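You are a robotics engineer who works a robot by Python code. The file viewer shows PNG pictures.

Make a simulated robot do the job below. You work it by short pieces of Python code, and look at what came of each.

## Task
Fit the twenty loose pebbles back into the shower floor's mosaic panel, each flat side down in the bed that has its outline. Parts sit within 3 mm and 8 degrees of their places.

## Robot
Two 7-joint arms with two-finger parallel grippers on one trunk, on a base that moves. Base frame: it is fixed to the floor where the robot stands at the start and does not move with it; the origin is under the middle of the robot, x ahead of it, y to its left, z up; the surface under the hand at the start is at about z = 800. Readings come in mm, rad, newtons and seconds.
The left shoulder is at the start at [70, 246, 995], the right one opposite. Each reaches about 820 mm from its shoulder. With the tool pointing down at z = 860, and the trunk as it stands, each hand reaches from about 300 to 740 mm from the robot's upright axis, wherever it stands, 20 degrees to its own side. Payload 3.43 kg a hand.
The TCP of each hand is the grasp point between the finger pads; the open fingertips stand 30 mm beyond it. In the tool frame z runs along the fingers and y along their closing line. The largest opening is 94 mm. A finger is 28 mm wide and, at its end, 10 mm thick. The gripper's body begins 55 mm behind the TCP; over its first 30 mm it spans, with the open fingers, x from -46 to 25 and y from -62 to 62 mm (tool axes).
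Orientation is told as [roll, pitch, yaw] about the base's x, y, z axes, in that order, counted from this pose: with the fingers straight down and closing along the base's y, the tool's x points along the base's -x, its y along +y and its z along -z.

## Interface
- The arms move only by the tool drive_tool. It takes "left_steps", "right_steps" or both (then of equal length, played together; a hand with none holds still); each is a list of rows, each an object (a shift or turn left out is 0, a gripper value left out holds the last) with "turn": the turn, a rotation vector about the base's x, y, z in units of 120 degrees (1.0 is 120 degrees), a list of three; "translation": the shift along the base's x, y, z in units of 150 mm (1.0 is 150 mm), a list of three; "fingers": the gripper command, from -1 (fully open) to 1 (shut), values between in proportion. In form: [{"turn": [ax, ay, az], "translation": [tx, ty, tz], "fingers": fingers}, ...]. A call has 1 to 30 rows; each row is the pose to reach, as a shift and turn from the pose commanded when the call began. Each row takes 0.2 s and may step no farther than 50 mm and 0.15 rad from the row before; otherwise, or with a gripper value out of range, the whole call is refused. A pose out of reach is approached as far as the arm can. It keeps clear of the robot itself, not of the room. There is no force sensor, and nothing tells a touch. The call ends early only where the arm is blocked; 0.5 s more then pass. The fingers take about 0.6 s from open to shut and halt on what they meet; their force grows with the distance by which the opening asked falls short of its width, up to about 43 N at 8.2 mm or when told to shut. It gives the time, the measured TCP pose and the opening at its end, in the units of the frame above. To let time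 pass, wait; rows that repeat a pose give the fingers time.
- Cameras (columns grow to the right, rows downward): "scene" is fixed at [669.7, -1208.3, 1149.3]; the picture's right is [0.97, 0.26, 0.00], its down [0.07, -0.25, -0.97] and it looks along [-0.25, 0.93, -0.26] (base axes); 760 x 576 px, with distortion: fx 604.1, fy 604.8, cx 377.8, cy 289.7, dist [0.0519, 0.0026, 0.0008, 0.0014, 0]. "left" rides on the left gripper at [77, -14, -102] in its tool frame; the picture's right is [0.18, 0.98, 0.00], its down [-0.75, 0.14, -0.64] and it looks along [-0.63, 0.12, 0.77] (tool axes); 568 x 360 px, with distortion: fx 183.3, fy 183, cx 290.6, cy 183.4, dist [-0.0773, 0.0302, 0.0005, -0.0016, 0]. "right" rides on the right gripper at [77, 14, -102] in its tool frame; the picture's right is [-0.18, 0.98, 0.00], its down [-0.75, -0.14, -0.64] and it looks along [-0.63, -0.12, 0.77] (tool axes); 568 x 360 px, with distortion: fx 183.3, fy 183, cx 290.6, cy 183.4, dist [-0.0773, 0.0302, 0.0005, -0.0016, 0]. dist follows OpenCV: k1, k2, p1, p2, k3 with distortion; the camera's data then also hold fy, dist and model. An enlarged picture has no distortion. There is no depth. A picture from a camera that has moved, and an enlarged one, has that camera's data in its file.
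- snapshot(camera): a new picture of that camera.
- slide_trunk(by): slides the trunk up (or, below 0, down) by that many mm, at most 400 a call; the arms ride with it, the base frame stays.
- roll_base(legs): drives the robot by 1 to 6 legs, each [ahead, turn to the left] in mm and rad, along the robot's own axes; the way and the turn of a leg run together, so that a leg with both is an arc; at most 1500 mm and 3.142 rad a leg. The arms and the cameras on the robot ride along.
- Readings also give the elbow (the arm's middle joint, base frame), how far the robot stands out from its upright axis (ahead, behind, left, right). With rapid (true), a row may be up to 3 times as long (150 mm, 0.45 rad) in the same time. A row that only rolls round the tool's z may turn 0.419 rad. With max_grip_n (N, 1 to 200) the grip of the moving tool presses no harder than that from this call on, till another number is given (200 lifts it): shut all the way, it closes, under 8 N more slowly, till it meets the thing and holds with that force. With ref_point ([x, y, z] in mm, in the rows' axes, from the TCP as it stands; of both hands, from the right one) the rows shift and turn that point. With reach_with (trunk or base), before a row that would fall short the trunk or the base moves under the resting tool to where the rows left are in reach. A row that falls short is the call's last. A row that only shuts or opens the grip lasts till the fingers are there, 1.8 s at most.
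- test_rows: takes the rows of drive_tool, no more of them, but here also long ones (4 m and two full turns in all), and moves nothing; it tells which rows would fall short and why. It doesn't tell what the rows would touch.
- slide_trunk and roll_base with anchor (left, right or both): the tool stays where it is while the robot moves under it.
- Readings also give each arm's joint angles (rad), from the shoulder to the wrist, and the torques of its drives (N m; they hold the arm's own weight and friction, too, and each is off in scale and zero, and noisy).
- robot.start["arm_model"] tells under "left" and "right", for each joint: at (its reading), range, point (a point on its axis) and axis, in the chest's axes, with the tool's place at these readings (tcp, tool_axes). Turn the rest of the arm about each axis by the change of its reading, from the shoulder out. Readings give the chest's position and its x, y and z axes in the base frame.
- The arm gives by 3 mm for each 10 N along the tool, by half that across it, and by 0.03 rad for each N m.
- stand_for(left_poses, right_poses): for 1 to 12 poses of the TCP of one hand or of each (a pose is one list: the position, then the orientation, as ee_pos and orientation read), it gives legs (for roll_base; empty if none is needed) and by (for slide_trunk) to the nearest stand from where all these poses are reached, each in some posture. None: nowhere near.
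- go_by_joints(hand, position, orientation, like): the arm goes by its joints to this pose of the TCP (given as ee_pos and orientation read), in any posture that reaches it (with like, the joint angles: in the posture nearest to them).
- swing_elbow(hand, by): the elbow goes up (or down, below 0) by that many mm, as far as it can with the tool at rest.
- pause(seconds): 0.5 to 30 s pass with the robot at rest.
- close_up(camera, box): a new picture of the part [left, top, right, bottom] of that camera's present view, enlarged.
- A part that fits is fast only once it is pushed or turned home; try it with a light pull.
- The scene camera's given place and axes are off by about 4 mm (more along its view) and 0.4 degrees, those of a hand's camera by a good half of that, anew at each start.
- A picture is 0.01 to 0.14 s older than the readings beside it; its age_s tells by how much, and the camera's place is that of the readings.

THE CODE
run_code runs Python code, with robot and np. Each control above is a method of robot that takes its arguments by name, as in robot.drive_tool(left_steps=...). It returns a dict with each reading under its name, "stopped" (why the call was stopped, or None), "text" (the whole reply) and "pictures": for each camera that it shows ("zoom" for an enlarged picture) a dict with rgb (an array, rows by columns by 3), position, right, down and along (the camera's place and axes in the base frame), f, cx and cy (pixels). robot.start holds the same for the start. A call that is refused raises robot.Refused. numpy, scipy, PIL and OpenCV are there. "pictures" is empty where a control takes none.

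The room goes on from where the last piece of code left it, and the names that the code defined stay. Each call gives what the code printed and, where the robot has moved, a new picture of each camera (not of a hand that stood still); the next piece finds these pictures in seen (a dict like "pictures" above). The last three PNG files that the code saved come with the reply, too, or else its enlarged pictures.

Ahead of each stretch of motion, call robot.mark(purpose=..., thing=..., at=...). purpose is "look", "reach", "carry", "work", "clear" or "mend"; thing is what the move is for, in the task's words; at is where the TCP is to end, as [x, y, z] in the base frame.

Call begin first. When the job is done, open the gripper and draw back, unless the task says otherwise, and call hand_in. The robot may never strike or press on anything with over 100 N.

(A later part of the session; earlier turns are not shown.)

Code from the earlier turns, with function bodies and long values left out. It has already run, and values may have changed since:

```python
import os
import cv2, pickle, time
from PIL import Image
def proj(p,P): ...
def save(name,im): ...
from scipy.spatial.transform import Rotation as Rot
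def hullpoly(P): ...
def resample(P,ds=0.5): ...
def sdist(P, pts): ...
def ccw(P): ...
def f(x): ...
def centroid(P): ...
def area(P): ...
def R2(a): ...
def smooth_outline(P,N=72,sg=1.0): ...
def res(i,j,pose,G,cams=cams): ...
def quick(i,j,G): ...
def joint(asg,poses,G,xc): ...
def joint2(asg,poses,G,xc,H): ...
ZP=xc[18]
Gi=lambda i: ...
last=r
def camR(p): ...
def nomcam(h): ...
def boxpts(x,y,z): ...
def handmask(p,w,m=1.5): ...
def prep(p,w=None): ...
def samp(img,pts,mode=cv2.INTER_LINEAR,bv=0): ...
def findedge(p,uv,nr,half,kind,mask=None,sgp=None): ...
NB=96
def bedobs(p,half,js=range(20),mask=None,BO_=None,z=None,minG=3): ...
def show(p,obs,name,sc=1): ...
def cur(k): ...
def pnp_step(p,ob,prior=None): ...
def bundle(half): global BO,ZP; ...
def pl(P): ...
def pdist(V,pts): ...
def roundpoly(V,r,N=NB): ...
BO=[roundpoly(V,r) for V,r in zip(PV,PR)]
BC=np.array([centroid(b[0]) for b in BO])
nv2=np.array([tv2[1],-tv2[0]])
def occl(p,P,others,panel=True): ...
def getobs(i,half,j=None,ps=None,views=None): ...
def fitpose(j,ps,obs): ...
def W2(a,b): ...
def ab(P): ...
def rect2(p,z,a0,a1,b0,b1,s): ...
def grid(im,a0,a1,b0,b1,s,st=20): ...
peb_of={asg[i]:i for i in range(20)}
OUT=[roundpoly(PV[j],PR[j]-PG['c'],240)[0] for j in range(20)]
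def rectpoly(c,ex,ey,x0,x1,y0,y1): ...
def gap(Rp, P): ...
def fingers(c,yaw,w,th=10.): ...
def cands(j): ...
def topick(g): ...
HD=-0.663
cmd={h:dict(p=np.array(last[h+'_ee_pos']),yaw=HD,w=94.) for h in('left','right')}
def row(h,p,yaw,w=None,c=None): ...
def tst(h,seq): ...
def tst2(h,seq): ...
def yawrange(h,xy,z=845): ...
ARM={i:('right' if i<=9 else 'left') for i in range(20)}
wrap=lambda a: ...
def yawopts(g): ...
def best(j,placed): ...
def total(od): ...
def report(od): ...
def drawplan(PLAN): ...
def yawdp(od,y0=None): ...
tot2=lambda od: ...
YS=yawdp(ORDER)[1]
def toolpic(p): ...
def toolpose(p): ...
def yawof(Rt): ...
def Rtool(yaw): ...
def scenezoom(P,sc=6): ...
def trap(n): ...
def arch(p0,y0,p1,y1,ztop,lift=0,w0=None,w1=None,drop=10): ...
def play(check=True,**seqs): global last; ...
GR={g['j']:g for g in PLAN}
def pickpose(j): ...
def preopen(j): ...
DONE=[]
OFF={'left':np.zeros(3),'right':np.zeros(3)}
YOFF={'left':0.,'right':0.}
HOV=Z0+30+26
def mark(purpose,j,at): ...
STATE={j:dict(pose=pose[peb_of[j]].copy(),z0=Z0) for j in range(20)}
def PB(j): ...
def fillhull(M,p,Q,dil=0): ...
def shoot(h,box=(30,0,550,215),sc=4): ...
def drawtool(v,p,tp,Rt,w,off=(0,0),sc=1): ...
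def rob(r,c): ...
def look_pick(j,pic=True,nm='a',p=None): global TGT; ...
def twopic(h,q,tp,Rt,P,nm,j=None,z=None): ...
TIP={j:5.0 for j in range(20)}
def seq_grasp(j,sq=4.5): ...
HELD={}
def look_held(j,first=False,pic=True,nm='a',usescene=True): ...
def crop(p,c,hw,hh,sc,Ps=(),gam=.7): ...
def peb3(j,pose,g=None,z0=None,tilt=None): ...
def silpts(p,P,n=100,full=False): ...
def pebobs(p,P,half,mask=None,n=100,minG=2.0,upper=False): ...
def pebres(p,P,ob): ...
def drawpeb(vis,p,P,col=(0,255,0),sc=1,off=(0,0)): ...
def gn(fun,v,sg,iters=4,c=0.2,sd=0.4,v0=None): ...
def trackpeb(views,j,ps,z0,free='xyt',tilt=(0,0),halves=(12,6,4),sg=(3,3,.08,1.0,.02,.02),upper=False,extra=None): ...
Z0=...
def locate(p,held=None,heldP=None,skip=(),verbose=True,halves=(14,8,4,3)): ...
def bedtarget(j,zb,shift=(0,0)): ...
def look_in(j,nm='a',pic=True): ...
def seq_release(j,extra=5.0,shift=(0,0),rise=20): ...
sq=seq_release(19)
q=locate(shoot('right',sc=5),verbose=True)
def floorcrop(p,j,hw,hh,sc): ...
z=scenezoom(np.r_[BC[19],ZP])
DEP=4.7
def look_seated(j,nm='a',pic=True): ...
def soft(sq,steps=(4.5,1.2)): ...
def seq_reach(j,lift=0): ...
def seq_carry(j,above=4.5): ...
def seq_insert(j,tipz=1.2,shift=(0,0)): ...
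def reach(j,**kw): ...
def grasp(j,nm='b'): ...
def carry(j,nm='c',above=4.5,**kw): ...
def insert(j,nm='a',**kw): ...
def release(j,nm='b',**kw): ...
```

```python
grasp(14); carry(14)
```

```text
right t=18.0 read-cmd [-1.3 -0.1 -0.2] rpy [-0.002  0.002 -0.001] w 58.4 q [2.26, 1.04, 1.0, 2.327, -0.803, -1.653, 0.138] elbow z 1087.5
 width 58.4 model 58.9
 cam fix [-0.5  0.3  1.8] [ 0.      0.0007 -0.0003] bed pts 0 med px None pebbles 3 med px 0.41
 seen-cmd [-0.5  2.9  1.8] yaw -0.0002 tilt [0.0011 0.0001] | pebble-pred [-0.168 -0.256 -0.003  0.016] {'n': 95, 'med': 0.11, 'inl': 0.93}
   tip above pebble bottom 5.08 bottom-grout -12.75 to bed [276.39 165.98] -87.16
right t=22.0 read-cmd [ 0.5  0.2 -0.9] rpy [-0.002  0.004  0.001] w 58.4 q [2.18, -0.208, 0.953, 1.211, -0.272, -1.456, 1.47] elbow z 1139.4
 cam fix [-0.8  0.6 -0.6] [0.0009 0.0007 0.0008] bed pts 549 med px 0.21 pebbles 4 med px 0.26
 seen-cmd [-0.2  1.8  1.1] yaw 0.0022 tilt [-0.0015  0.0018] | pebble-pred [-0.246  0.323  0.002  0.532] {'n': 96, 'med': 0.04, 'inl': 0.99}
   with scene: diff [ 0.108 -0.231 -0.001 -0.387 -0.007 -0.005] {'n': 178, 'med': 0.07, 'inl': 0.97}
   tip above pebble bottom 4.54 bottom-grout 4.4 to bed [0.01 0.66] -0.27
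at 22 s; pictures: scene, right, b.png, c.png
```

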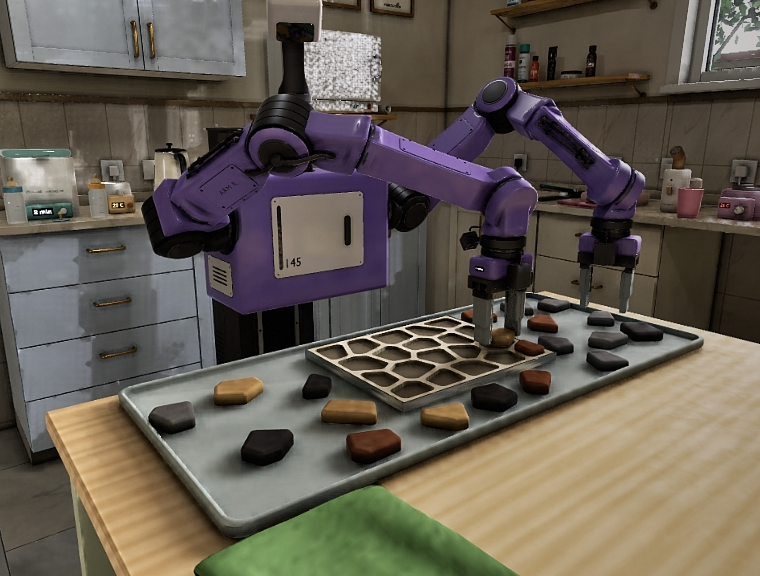

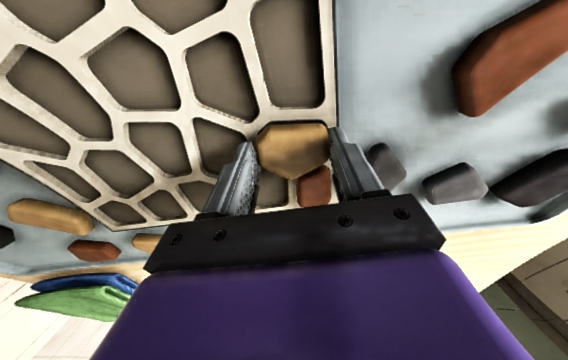

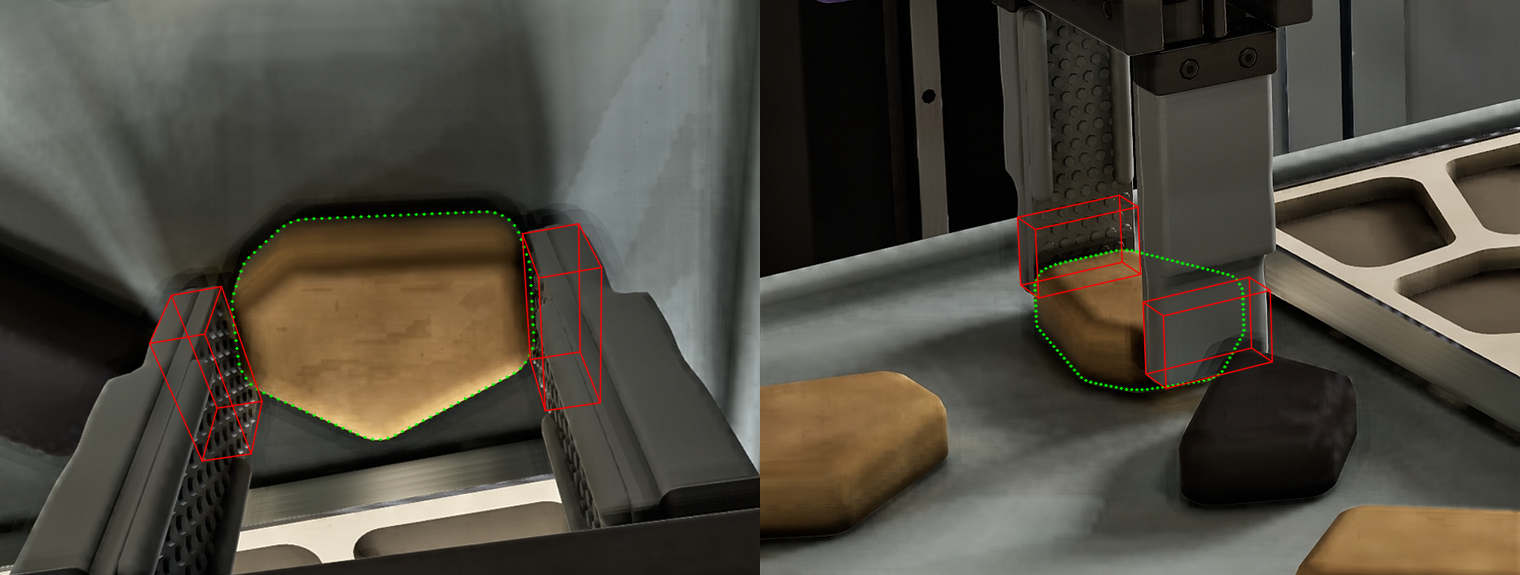

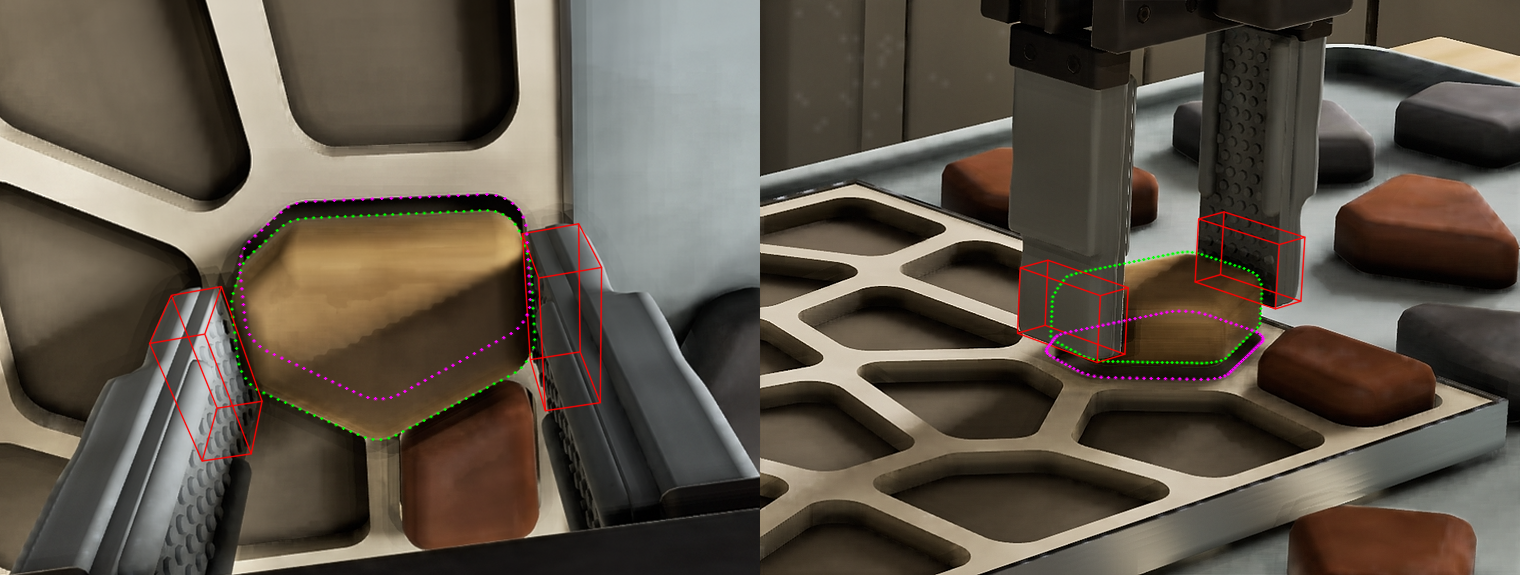

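```python
def look_held(j,first=False,pic=True,nm='a',usescene=True):
    h=ARM[peb_of[j]]; p=shoot(h); tp,Rt=toolpose(p)
    def pred(tp,Rt):
        if j in HELD:
            rel=HELD[j]; c=tp+Rt@rel['c']; Rp=Rt@rel['R']; th=np.arctan2(Rp[1,0],Rp[0,0]); tl=Rot.from_matrix(Rp@Rot.from_euler('z',-th).as_matrix()).as_rotvec()[:2]
            return np.r_[c[:2],th],c[2],tl
        return STATE[j]['pose'],Z0,np.zeros(2)
    ps,z0,tl=pred(tp,Rt); q=locate(p,held=j,heldP=peb3(j,ps,z0=z0,tilt=tl)); tp,Rt=toolpose(q); ps,z0,tl=pred(tp,Rt)
    old=OFF[h].copy(); OFF[h]=tp-cmd[h]['p']; YOFF[h]=wrap(yawof(Rt)-cmd[h]['yaw'])
    z=scenezoom(tp-[0,0,28]); w=last[h+'_gripper_width']
    for s in(-1,1):
        Bx=boxpts((-15,15),(s*(w/2-.5),s*(w/2+11.5)),(-50,30.5))@Rt.T+tp
        if np.linalg.norm(Bx.mean(0)[:2]-z['position'][:2])<np.linalg.norm(tp[:2]-z['position'][:2])+18: fillhull(z['mask'],z,Bx,1)
    v,inf=trackpeb([q],j,ps,z0,'xytz',tilt=tl,sg=(2,2,.06,.05 if first else .15,.02,.02))
    print(' seen-cmd',OFF[h].round(1),'change',(OFF[h]-old).round(1),'tilt',Rt[:2,2].round(4),'| pebble-pred',(v[:4]-np.r_[ps,z0]).round(3),{k:inf[k] for k in('n','med','inl')})
    if usescene:
        v2,inf2=trackpeb([q,z],j,v[:3],v[3],'xytzr',tilt=tl,halves=(6,4),sg=(2,2,.06,1,.015,.015))
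        print('   with scene: diff',(v2-v).round(3),{k:inf2[k] for k in('n','med','inl')})
    Rp=Rot.from_rotvec([v[4],v[5],0]).as_matrix()@Rot.from_euler('z',v[2]).as_matrix(); c=np.r_[v[:2],v[3]]
    HELD[j]=dict(c=Rt.T@(c-tp),R=Rt.T@Rp,v=v,tp=tp,Rt=Rt,inl=inf['inl'],dv=v[:4]-np.r_[ps,z0]); print('   tip above pebble bottom',(tp[2]-30-v[3]).round(2),'bottom-grout',(v[3]-ZP).round(2),'to bed',(BC[j]-v[:2]).round(2),np.degrees(wrap(-v[2])).round(2))
    if pic: twopic(h,q,tp,Rt,inf['P'],nm,j,z)
    return q
def setin(j,rel={},**kw):
    d,slip,ch=insert(j,**kw)
    if d>1.8 and abs(slip[3])<0.9 and np.hypot(*slip[4:])<.03: return release(j,**rel)
    print('NOT RELEASED'); return False
look_held(14,pic=False); print(setin(14))
```

```text
cam fix [-0.8  0.6 -0.6] [0.001  0.0007 0.0008] bed pts 548 med px 0.21 pebbles 4 med px 0.26
 seen-cmd [-0.2  1.8  1.1] change [0. 0. 0.] tilt [-0.0016  0.0018] | pebble-pred [-0.017  0.026 -0.     0.058] {'n': 96, 'med': 0.04, 'inl': 0.99}
   with scene: diff [ 0.133 -0.272 -0.001 -0.474 -0.006 -0.007] {'n': 178, 'med': 0.07, 'inl': 0.96}
   tip above pebble bottom 4.49 bottom-grout 4.46 to bed [0.03 0.63] -0.26
right t=23.3 read-cmd [-0.  -0.4  0.3] rpy [ 0.     0.002 -0.001] w 58.4 q [2.171, -0.211, 0.942, 1.215, -0.279, -1.436, 1.471] elbow z 1137.1
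 in bed: seen-cmd [-0.4  1.4  1.5] change [-0.28 -0.45  0.36] off centre [-0.29 -0.46] -0.2 depth 2.93 tips over grout 1.56 | slip [-0.09  0.02 -0.    0.02  0.   -0.  ] 0.02 0.98
right t=24.6 read-cmd [0.5 0.2 1. ] rpy [ 0.     0.002 -0.001] w 64.4 q [2.203, -0.209, 0.956, 1.199, -0.239, -1.482, 1.478] elbow z 1146.0
 seated bed 14: off [ 0.07 -0.56] deg -0.5 depth 4.68 tilt deg [-0.4  0.3] 139 0.04 0.98
True
at 25 s; pictures: scene, right, a.png, b.png
```

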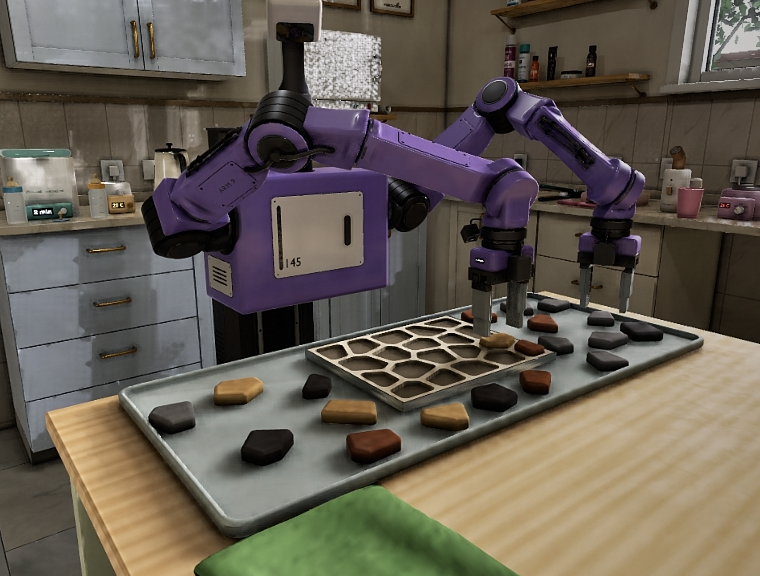

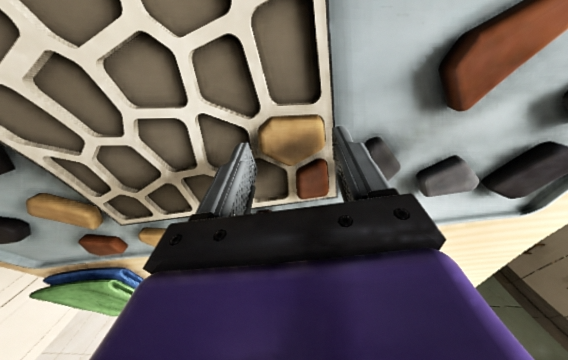

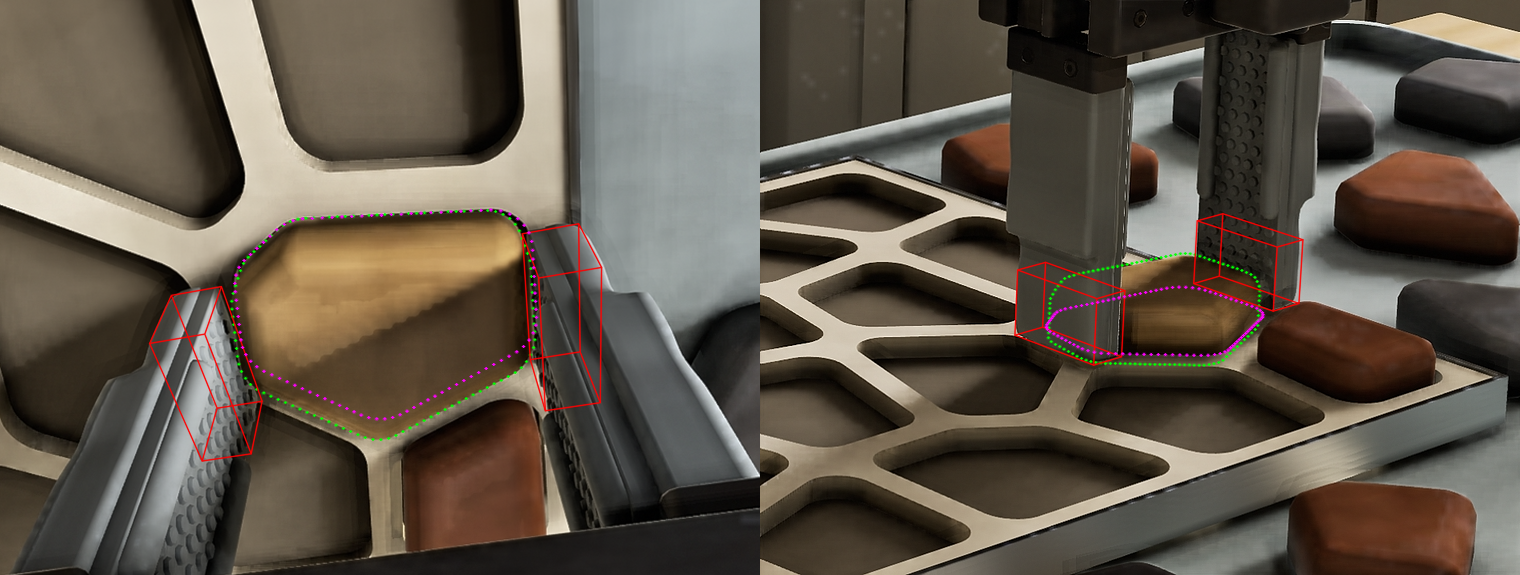

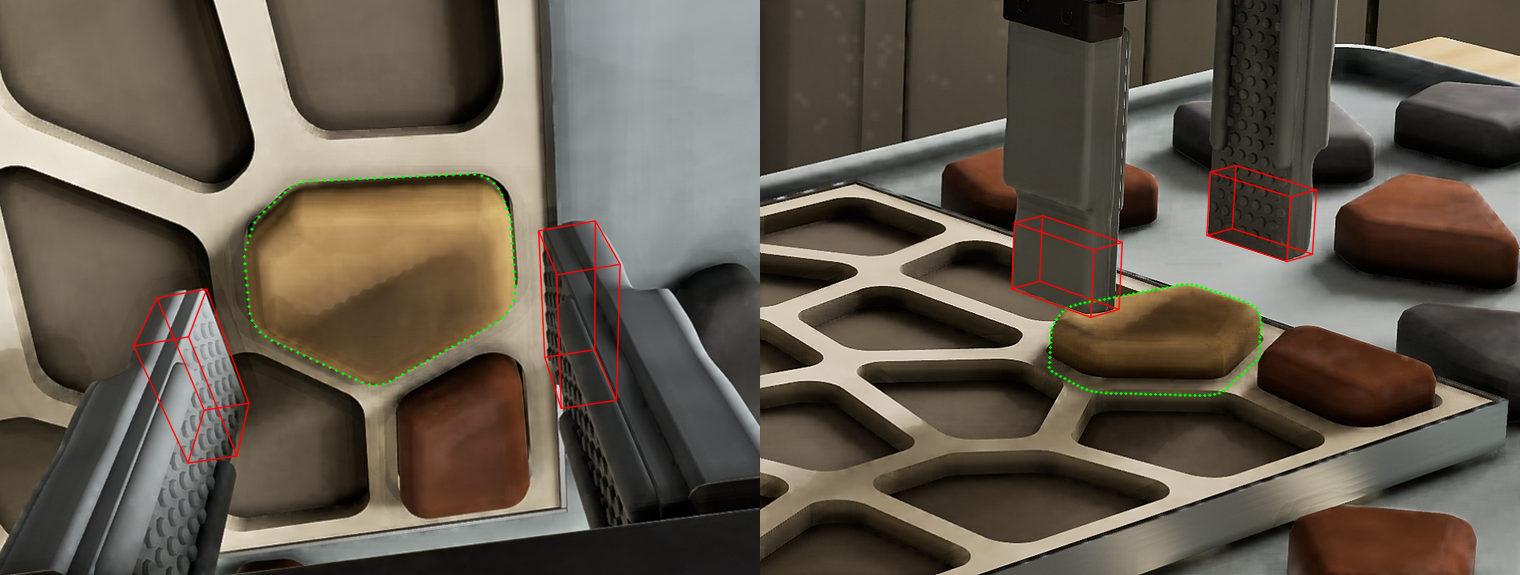

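```python
def outline(m):
    s=STATE[m]['pose']; return (OUT[m]-BC[m])@R2(s[2]).T+s[:2]
def finger_gaps(j,shift=(0,0)):
    h=ARM[peb_of[j]]; p,y=bedtarget(j,ZP,shift); F=fingers((p+OFF[h])[:2],y+YOFF[h],last[h+'_gripper_width'],10.3)
    return np.array([min([gap(f_,outline(m)) for m in DONE]+[30]) for f_ in F])
def sheet(names,out='s.png',sc=.55):
    ims=[np.array(Image.open(n+'.png')) for n in names]; W=min(i.shape[1] for i in ims)
    for n in names: os.remove(n+'.png')
    save(out,cv2.resize(np.vstack([i[70:500,:W] for i in ims]),None,fx=sc,fy=sc,interpolation=cv2.INTER_AREA))
BIAS={1:-0.5*nv2,7:-0.5*nv2}
def fetch(j,there=False,above=4.5,**kw):
    s0=STATE[j]['pose'].copy()
    if there: look_pick(j)
    else: reach(j,**kw)
    d=STATE[j]['pose']-s0; assert np.hypot(*d[:2])<1.5 and abs(d[2])<.04,'pebble not where expected'
    grasp(j); H_=HELD[j]; assert H_['inl']>.6 and np.hypot(*H_['dv'][:2])<2.5 and abs(H_['dv'][2])<.07,'grasp moved it'
def bring(j,above=4.5,**kw):
    carry(j,above=above,**kw); H_=HELD[j]; assert H_['inl']>.6 and np.linalg.norm(H_['dv'][[0,1,3]])<1.2 and abs(H_['dv'][2])<.03,'slipped'
    assert np.linalg.norm(H_['v'][:2]-BC[j])<3.5
    g=finger_gaps(j,BIAS.get(j,(0,0))); print(' finger gaps',g.round(1)); return g
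def cycle(j,there=False,**kw):
    fetch(j,there,**kw); g=bring(j); assert g.min()>2.4,'tight'
    ok=setin(j,rel=dict(extra=min(5,2*(g.min()-1.0)-.8)),shift=BIAS.get(j,(0,0))); sheet(['c','b']); print('OK' if ok else 'CHECK',len(DONE),'done'); os.remove('a.png')
cycle(18)
```

```text
right t=26.6 read-cmd [0.9 1.7 0.7] rpy [-0.001  0.    -0.001] w 69.6 q [1.969, 0.058, 1.0, 0.963, -0.421, -1.674, 0.674] elbow z 1093.8
 cam fix [ 0.9 -0.7  1. ] [ 0.0001 -0.0005  0.0011] bed pts 332 med px 0.28 pebbles 6 med px 0.47
 seen-cmd [0.2 3.  1.3] yaw 0.0002 tilt [0.0007 0.0004] seen-read [-0.7  1.3  0.6] | pebble shift [-0.044 -0.02  -0.002] {'n': 121, 'med': 0.05, 'inl': 0.99}
right t=28.3 read-cmd [-0.1 -0.3 -0.5] rpy [-0.003  0.    -0.001] w 57.1 q [1.944, 0.061, 0.977, 0.979, -0.452, -1.618, 0.654] elbow z 1085.2
 width 57.1 model 57.7
 cam fix [0.8 0.2 0.5] [-0.0005 -0.0007 -0.0005] bed pts 310 med px 0.33 pebbles 5 med px 0.48
 seen-cmd [0.  2.2 0.7] change [-0.2 -0.8 -0.6] tilt [ 0.0018 -0.0023] | pebble-pred [ 0.266 -0.871 -0.001 -0.002] {'n': 85, 'med': 0.05, 'inl': 0.96}
   tip above pebble bottom 4.35 bottom-grout -12.76 to bed [  3.33 134.43] -89.14
right t=32.3 read-cmd [ 0.3 -0.4 -0.7] rpy [-0.001  0.     0.002] w 57.1 q [2.215, -0.237, 0.74, 1.112, -0.075, -1.429, 2.236] elbow z 1141.2
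 cam fix [-1.8 -0.2  0.2] [0.0011 0.0011 0.0009] bed pts 475 med px 0.19 pebbles 4 med px 0.6
 seen-cmd [-0.9  2.2  1.6] change [-0.9  0.   0.9] tilt [0.0005 0.0022] | pebble-pred [ 0.012  0.08  -0.005 -0.024] {'n': 101, 'med': 0.03, 'inl': 1.0}
   with scene: diff [ 0.008 -0.045  0.001 -0.148  0.001 -0.004] {'n': 204, 'med': 0.04, 'inl': 0.99}
   tip above pebble bottom 4.38 bottom-grout 5.41 to bed [ 0.75 -0.25] 0.16
 finger gaps [ 3.7 17.8]
right t=33.4 read-cmd [-0.3 -0.6  0.9] rpy [-0.001  0.    -0.001] w 57.1 q [2.199, -0.243, 0.731, 1.108, -0.082, -1.412, 2.225] elbow z 1139.3
 in bed: seen-cmd [-0.6  1.7  2.2] change [ 0.27 -0.57  0.6 ] off centre [ 0.25 -0.59] -0.06 depth 2.58 tips over grout 1.8 | slip [ 0.05  0.1   0.    0.   -0.   -0.  ] 0.04 1.0
right t=34.9 read-cmd [-0.6 -3.1  1. ] rpy [-0.001  0.    -0.001] w 62.1 q [2.227, -0.237, 0.74, 1.094, -0.051, -1.459, 2.234] elbow z 1146.3
 seated bed 18: off [ 0.21 -0.83] deg 0.2 depth 4.69 tilt deg [0.1 0. ] 158 0.06 0.96
OK 3 done
at 35 s; pictures: scene, right, s.png
```

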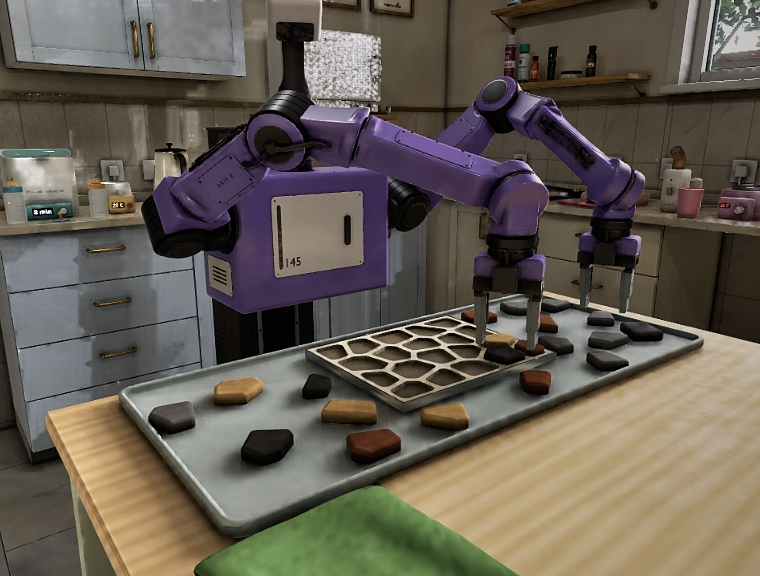

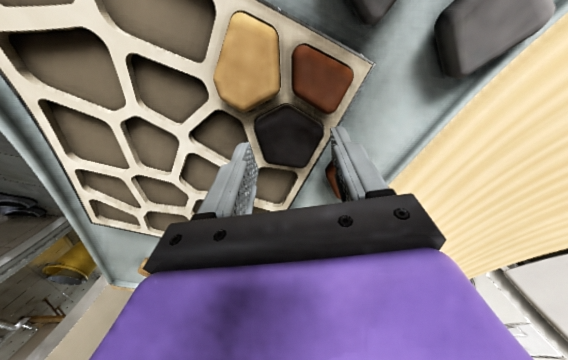

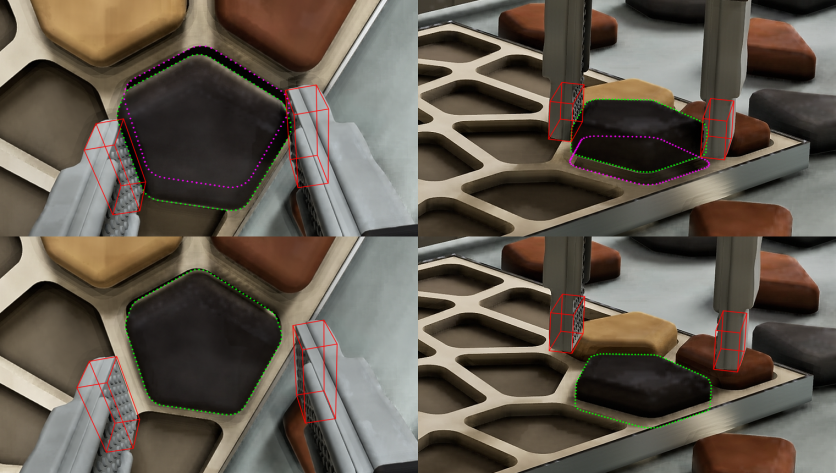

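```python
for j in TIP: TIP[j]=5.5
OFF['right']=np.array([-0.2,2.2,1.2]); cycle(13)
```

```text
right t=37.3 read-cmd [-0.7 -0.3  0.7] rpy [0.001 0.    0.003] w 65.1 q [2.15, 0.182, 0.693, 1.145, -0.264, -1.494, 1.569] elbow z 1134.4
 cam fix [-0.9 -1.7 -0. ] [ 0.0003 -0.0004  0.0002] bed pts 108 med px 0.29 pebbles 4 med px 0.36
 seen-cmd [-0.9  2.5  1.2] yaw 0.0051 tilt [ 0.0004 -0.0014] seen-read [-0.2  2.8  0.5] | pebble shift [-0.018  0.045  0.001] {'n': 140, 'med': 0.05, 'inl': 0.99}
right t=39.0 read-cmd [0.2 0.8 1. ] rpy [-0.003  0.002 -0.004] w 55.2 q [2.121, 0.171, 0.675, 1.147, -0.281, -1.449, 1.562] elbow z 1125.1
 width 55.2 model 55.6
 cam fix [-0.3 -0.7  0.2] [ 0.0001 -0.0003 -0.0002] bed pts 105 med px 0.22 pebbles 3 med px 0.38
 seen-cmd [-0.2  2.9  1.2] change [0.7 0.4 0. ] tilt [-0.0046 -0.0003] | pebble-pred [ 0.774  0.213 -0.001  0.005] {'n': 94, 'med': 0.04, 'inl': 1.0}
   tip above pebble bottom 5.51 bottom-grout -12.76 to bed [ -4.88 215.63] 90.13
right t=42.9 read-cmd [-0.4  1.2 -1.5] rpy [ 0.001  0.005 -0.002] w 55.2 q [2.094, 0.094, 1.119, 1.468, -0.538, -1.531, 0.632] elbow z 1128.2
 cam fix [ 0.7 -0.1  0.4] [ 0.0011 -0.0004 -0.0017] bed pts 704 med px 0.22 pebbles 1 med px 0.39
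 seen-cmd [-0.1  3.1  1.4] change [0.  0.3 0.2] tilt [-0.0033 -0.0013] | pebble-pred [-0.053 -0.012 -0.001  0.08 ] {'n': 94, 'med': 0.04, 'inl': 0.97}
   with scene: diff [ 0.116  0.024 -0.002 -0.141  0.003 -0.012] {'n': 146, 'med': 0.03, 'inl': 0.97}
   tip above pebble bottom 5.42 bottom-grout 4.75 to bed [ 0.14 -0.36] 0.16
 finger gaps [13.9  6.7]
right t=44.2 read-cmd [ 1.1 -0.6  0.3] rpy [-0.001  0.005 -0.004] w 55.2 q [2.066, 0.098, 1.124, 1.468, -0.569, -1.525, 0.639] elbow z 1121.4
 in bed: seen-cmd [0.6 2.4 1.3] change [ 0.72 -0.72 -0.07] off centre [ 0.74 -0.76] -0.19 depth 4.29 tips over grout 1.13 | slip [ 0.   -0.02 -0.    0.03 -0.   -0.  ] 0.02 1.0
right t=45.7 read-cmd [-0.1 -0.8  0.4] rpy [-0.002  0.002  0.003] w 59.9 q [2.101, 0.103, 1.138, 1.459, -0.524, -1.564, 0.634] elbow z 1128.5
 seated bed 13: off [ 0.85 -0.76] deg -0.4 depth 4.46 tilt deg [-0.4 -0.5] 114 0.04 0.99
OK 4 done
at 46 s; pictures: scene, right, s.png
```

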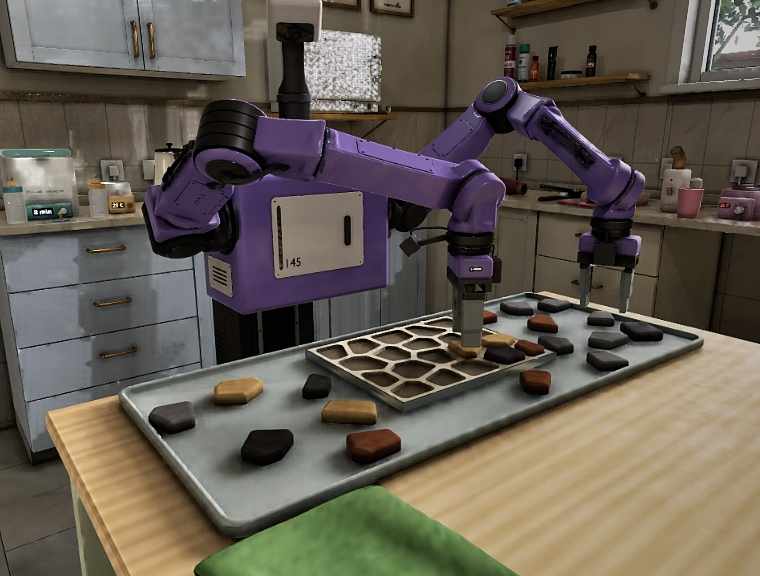

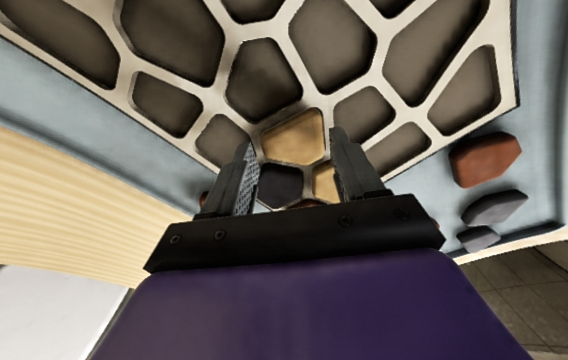

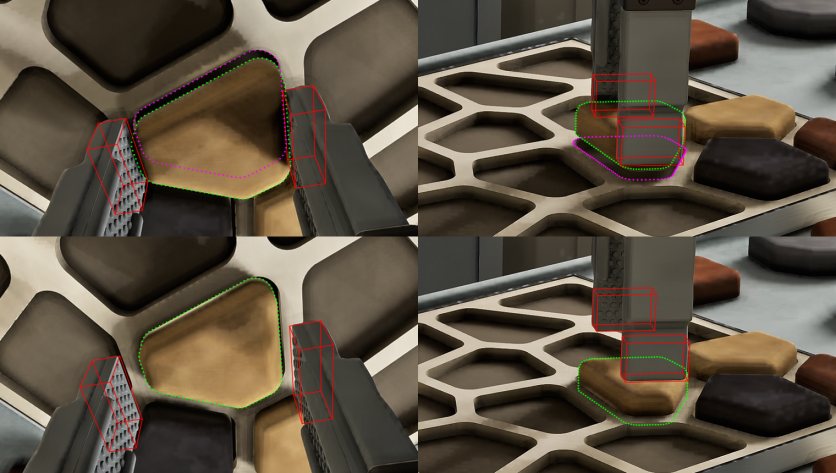

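```python
def park(h,a,b,yaw,j,z=None,w=None):
    p=np.r_[W2(a,b),z or Z0+30+55]; sq=arch(cmd[h]['p'],cmd[h]['yaw'],p,yaw,p[2],0,None,w,drop=0); mark('clear',j,p); play(**{h:sq})
park('right',-340,85,HD+YS[9][0],13,w=preopen(9))
cycle(0,there=True)
```

```text
right t=48.4 read-cmd [ 0.3 -1.9  2.2] rpy [ 0.006 -0.006 -0.003] w 50.7 q [2.243, 0.984, 0.935, 1.607, -0.642, -1.824, 0.253] elbow z 1092.3
 cam fix [-1.6 -0.6 -0.6] [ 0.0003  0.0005 -0.002 ] bed pts 0 med px None pebbles 5 med px 0.36
 seen-cmd [-0.3  1.2 -0.5] yaw -0.0043 tilt [ 0.0032 -0.002 ] seen-read [-0.9  1.7  0.7] | pebble shift [ 0.018 -0.095  0.006] {'n': 122, 'med': 0.05, 'inl': 0.94}
left t=50.1 read-cmd [ 0.9 -1.1 -1.6] rpy [ 0.007 -0.003 -0.002] w 43.1 q [2.677, 0.632, 0.08, 1.761, -0.407, -1.178, -0.651] elbow z 1193.0
 width 43.1 model 43.9
 cam fix [-0.5 -1.2 -0.6] [ 0.0005  0.0001 -0.0002] bed pts 0 med px None pebbles 5 med px 0.39
 seen-cmd [-0.9  0.7  0.3] change [-0.7 -0.5  0.8] tilt [ 0.0041 -0.0023] | pebble-pred [-0.486  0.006 -0.009  0.004] {'n': 84, 'med': 0.08, 'inl': 0.85}
   tip above pebble bottom 6.31 bottom-grout -12.76 to bed [-409.47 -305.6 ] -133.14
left t=55.0 read-cmd [ 0.1 -1.1 -0.9] rpy [-0.005 -0.002 -0.001] w 43.1 q [2.251, -0.112, 1.185, 1.632, -0.464, -1.382, -1.66] elbow z 1164.5
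 cam fix [-3.4  2.3  0.6] [0.0008 0.003  0.001 ] bed pts 584 med px 0.17 pebbles 2 med px 0.48
 seen-cmd [0.4 1.2 1.1] change [1.3 0.5 0.8] tilt [0.0023 0.003 ] | pebble-pred [-0.143 -1.807  0.075  0.038] {'n': 76, 'med': 0.28, 'inl': 0.63}
   with scene: diff [ 0.308  0.117 -0.016  0.438  0.005  0.013] {'n': 168, 'med': 0.26, 'inl': 0.64}
   tip above pebble bottom 6.24 bottom-grout 5.37 to bed [-1.41  1.11] -4.37
Traceback (most recent call last):
  File "code45", line 5, in <module>
    cycle(0,there=True)
    ~~~~~^^^^^^^^^^^^^^
  File "code43", line 23, in cycle
    fetch(j,there,**kw); g=bring(j); assert g.min()>2.4,'tight'
                           ~~~~~^^^
  File "code43", line 19, in bring
    carry(j,above=above,**kw); H_=HELD[j]; assert H_['inl']>.6 and np.linalg.norm(H_['dv'][[0,1,3]])<1.2 and abs(H_['dv'][2])<.03,'slipped'
                                                  ^^^^^^^^^^^^^^^^^^^^^^^^^^^^^^^^^^^^^^^^^^^^^^^^^^^^^^^^^^^^^^^^^^^^^^^^^^^^^^^
AssertionError: slipped
at 55 s; pictures: scene, right, left, a.png, b.png, c.png
```

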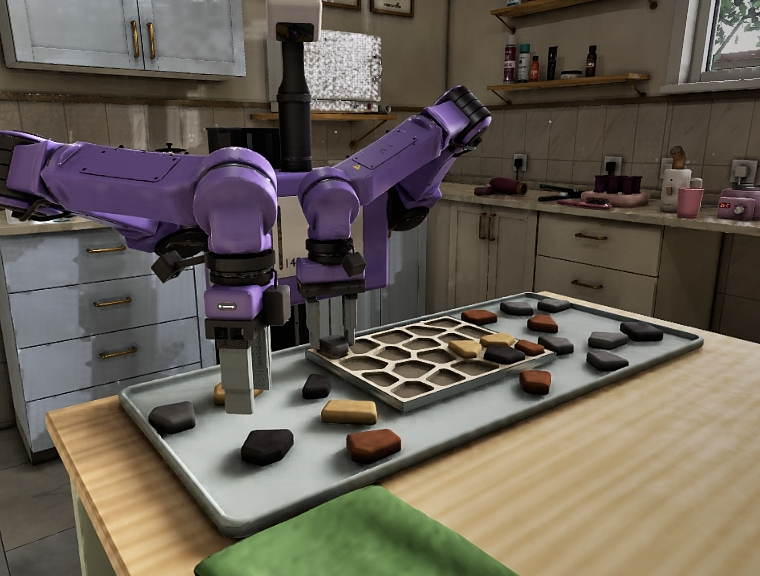

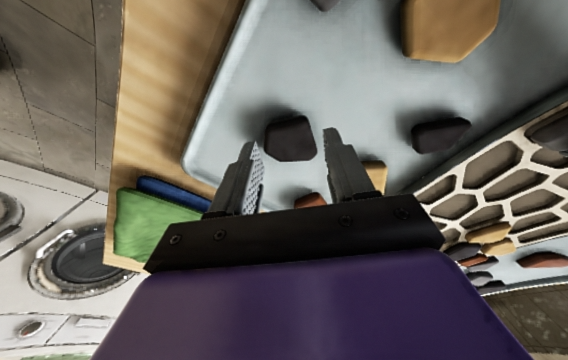

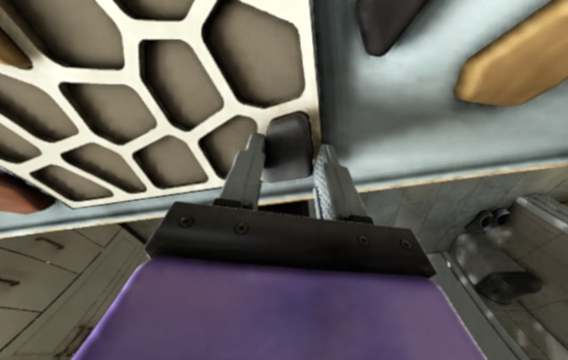

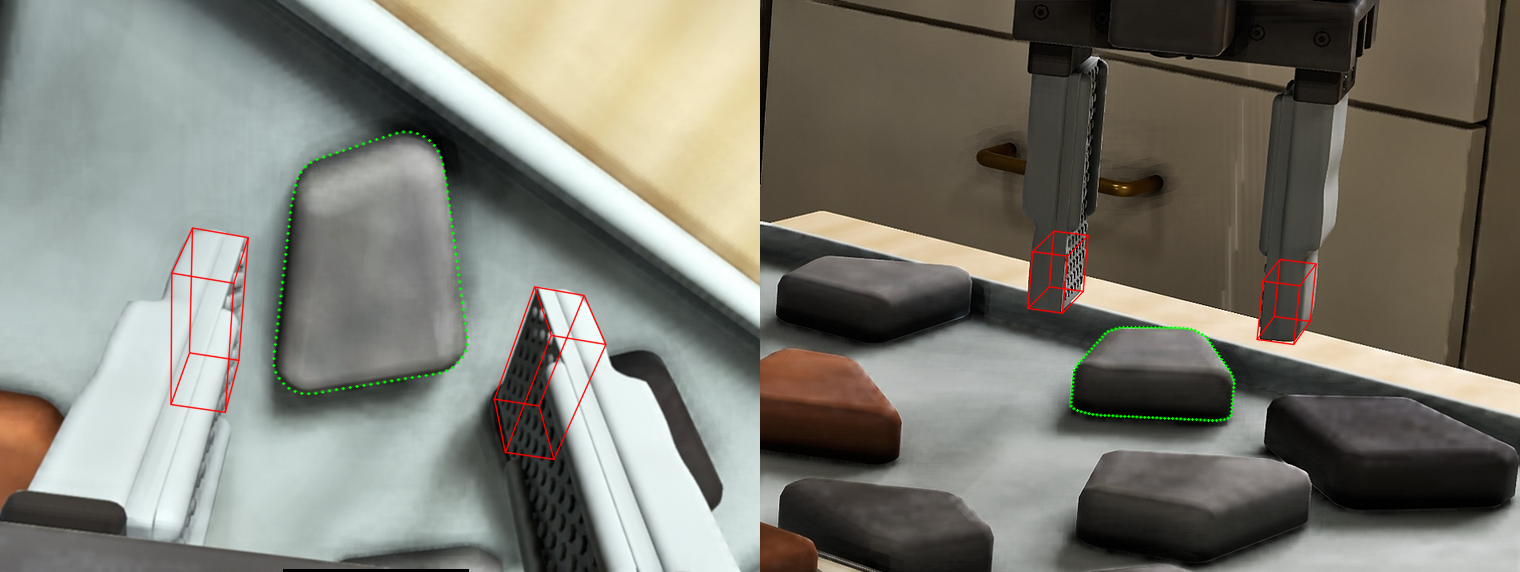

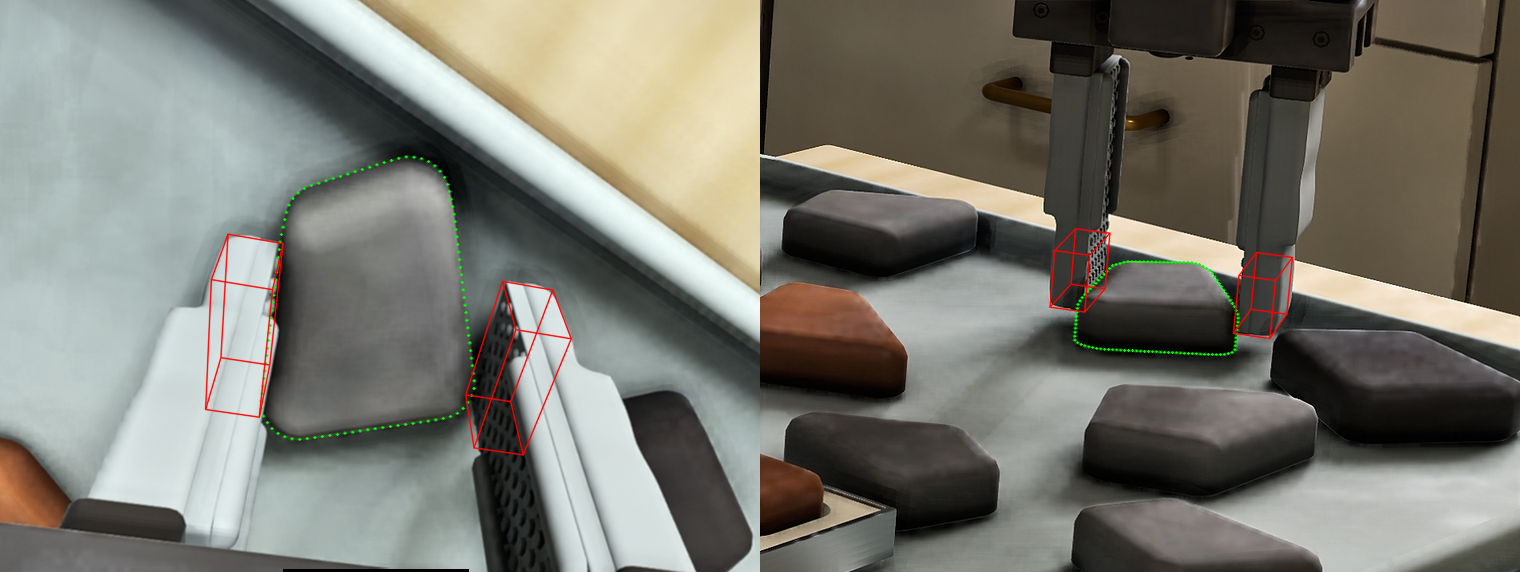

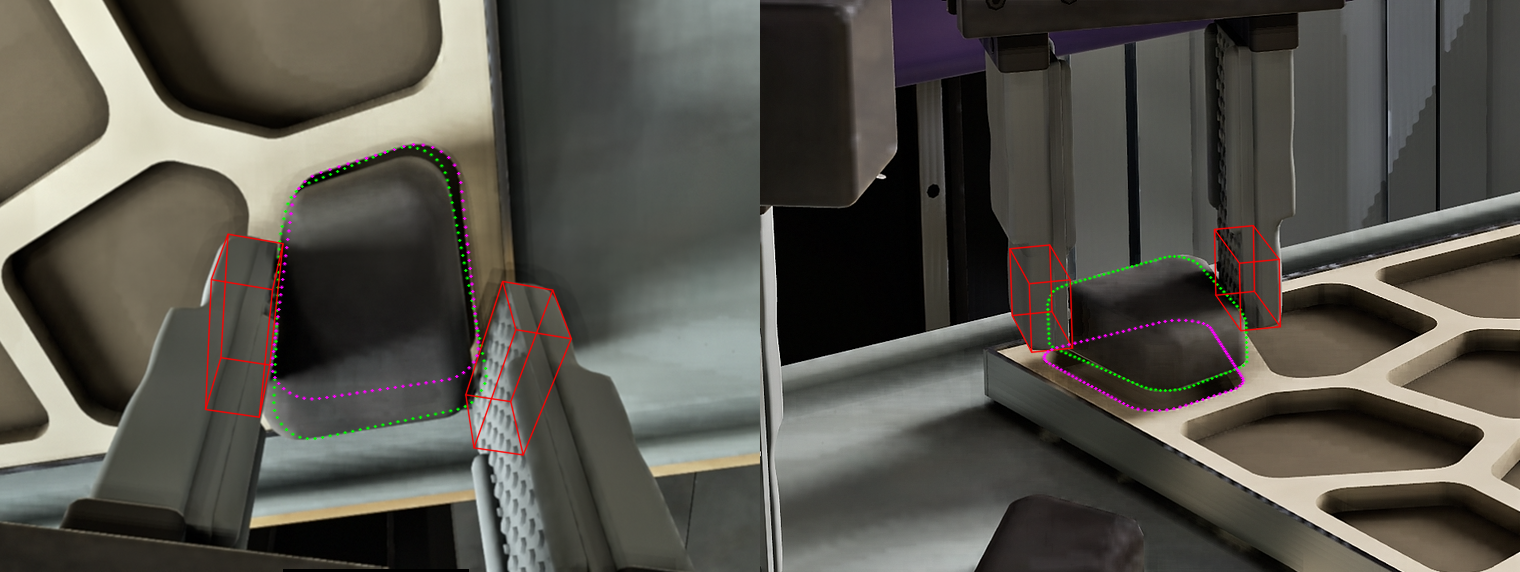

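```python
def rimmask(p,P,js):
    M=np.zeros_like(p['mask'])
    for m in js: cv2.polylines(M,[np.round(proj(p,np.c_[BO[m][0],np.full(NB,ZP)])).astype(np.int32)],True,1,1)
    S_=np.zeros_like(M); fillhull(S_,p,P); S_=cv2.erode(S_,np.ones((3,3)))
    return dict(p,mask=p['mask']|(cv2.dilate(M,np.ones((2,2)))&(1-S_)))
def setheld(j,v,tp,Rt,**kw):
    Rp=Rot.from_rotvec([v[4],v[5],0]).as_matrix()@Rot.from_euler('z',v[2]).as_matrix(); c=np.r_[v[:2],v[3]]
    HELD[j]=dict(c=Rt.T@(c-tp),R=Rt.T@Rp,v=v,tp=tp,Rt=Rt,**kw)
def look_held(j,first=False,pic=True,nm='a',usescene=True):
    h=ARM[peb_of[j]]; p=shoot(h); tp,Rt=toolpose(p)
    def pred(tp,Rt):
        if j in HELD:
            rel=HELD[j]; c=tp+Rt@rel['c']; Rp=Rt@rel['R']; th=np.arctan2(Rp[1,0],Rp[0,0]); tl=Rot.from_matrix(Rp@Rot.from_euler('z',-th).as_matrix()).as_rotvec()[:2]
            return np.r_[c[:2],th],c[2],tl
        return STATE[j]['pose'],Z0,np.zeros(2)
    ps,z0,tl=pred(tp,Rt); q=locate(p,held=j,heldP=peb3(j,ps,z0=z0,tilt=tl)); tp,Rt=toolpose(q); ps,z0,tl=pred(tp,Rt)
    old=OFF[h].copy(); OFF[h]=tp-cmd[h]['p']; YOFF[h]=wrap(yawof(Rt)-cmd[h]['yaw'])
    z=scenezoom(tp-[0,0,28]); w=last[h+'_gripper_width']
    for s in(-1,1):
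        Bx=boxpts((-15,15),(s*(w/2-.5),s*(w/2+11.5)),(-50,30.5))@Rt.T+tp
        if np.linalg.norm(Bx.mean(0)[:2]-z['position'][:2])<np.linalg.norm(tp[:2]-z['position'][:2])+18: fillhull(z['mask'],z,Bx,1)
    if first: v,inf=trackpeb([q],j,ps,z0,'xytz',tilt=tl,sg=(2,2,.06,.05,.02,.02),halves=(9,5,4))
    else:
        P=peb3(j,ps,z0=z0,tilt=tl); js=[m for m in range(20) if np.linalg.norm(BC[m]-ps[:2])<90]; qm=rimmask(q,P,js); zm=rimmask(z,P,js)
        v,inf=trackpeb([qm],j,ps,z0,'xytz',tilt=tl,sg=(.4,.4,.012,.15,.02,.02),halves=(4,3))
    print(' seen-cmd',OFF[h].round(1),'change',(OFF[h]-old).round(1),'tilt',Rt[:2,2].round(4),'| pebble-pred',(v[:4]-np.r_[ps,z0]).round(3),{k:inf[k] for k in('n','med','inl')})
    if usescene and not first:
        v2,inf2=trackpeb([qm,zm],j,v[:3],v[3],'xytzr',tilt=tl,halves=(4,4),sg=(2,2,.06,1,.015,.015))
        print('   with scene: diff',(v2-v).round(3),{k:inf2[k] for k in('n','med','inl')})
    setheld(j,v,tp,Rt,inl=inf['inl'],dv=v[:4]-np.r_[ps,z0]); print('   tip above pebble bottom',(tp[2]-30-v[3]).round(2),'bottom-grout',(v[3]-ZP).round(2),'to bed',(BC[j]-v[:2]).round(2),np.degrees(wrap(-v[2])).round(2))
    if pic: twopic(h,q,tp,Rt,inf['P'],nm,j,z)
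    return q
H_=HELD[0]; v=H_['v'].copy(); v[:4]-=H_['dv']; setheld(0,v,H_['tp'],H_['Rt'])
q=look_held(0,nm='c'); print(finger_gaps(0))
```

```text
cam fix [-3.4  2.3  0.6] [0.0008 0.003  0.001 ] bed pts 584 med px 0.17 pebbles 2 med px 0.46
 seen-cmd [0.4 1.2 1.1] change [-0. -0.  0.] tilt [0.0023 0.003 ] | pebble-pred [-0.006 -0.134  0.004  0.035] {'n': 90, 'med': 0.03, 'inl': 1.0}
   with scene: diff [-0.027  0.023 -0.    -0.033  0.003  0.003] {'n': 172, 'med': 0.06, 'inl': 0.92}
   tip above pebble bottom 6.25 bottom-grout 5.37 to bed [-1.55 -0.56] -0.3
[30. 30.]
at 55 s; pictures: c.png
```

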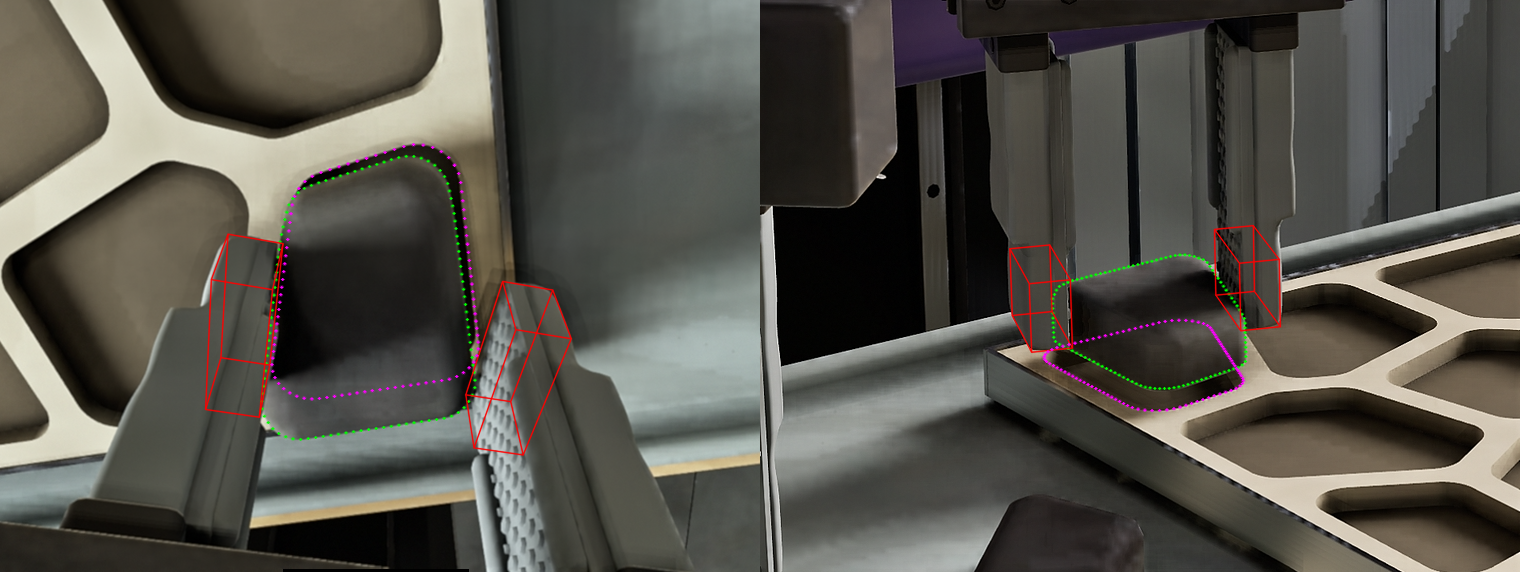

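```python
ok=setin(0); sheet(['c','b']); os.remove('a.png'); print(ok)
```

```text
left t=56.1 read-cmd [ 1.  -2.2 -1. ] rpy [-0.003 -0.002 -0.005] w 43.1 q [2.239, -0.122, 1.176, 1.639, -0.485, -1.358, -1.665] elbow z 1159.0
 in bed: seen-cmd [-0.2  2.1  1.2] change [-0.56  0.9   0.11] off centre [-0.55  0.88] -0.13 depth 4.29 tips over grout 1.96 | slip [-0.21 -0.5  -0.01  0.1   0.02 -0.01] 0.04 0.98
left t=57.6 read-cmd [-0.4 -0.8 -1.1] rpy [-0.003 -0.002 -0.005] w 49.1 q [2.265, -0.11, 1.197, 1.627, -0.443, -1.401, -1.663] elbow z 1169.4
 seated bed 0: off [-0.43  0.01] deg -0.5 depth 3.91 tilt deg [1.5 1.3] 176 0.15 0.8
False
at 58 s; pictures: scene, left, s.png
```

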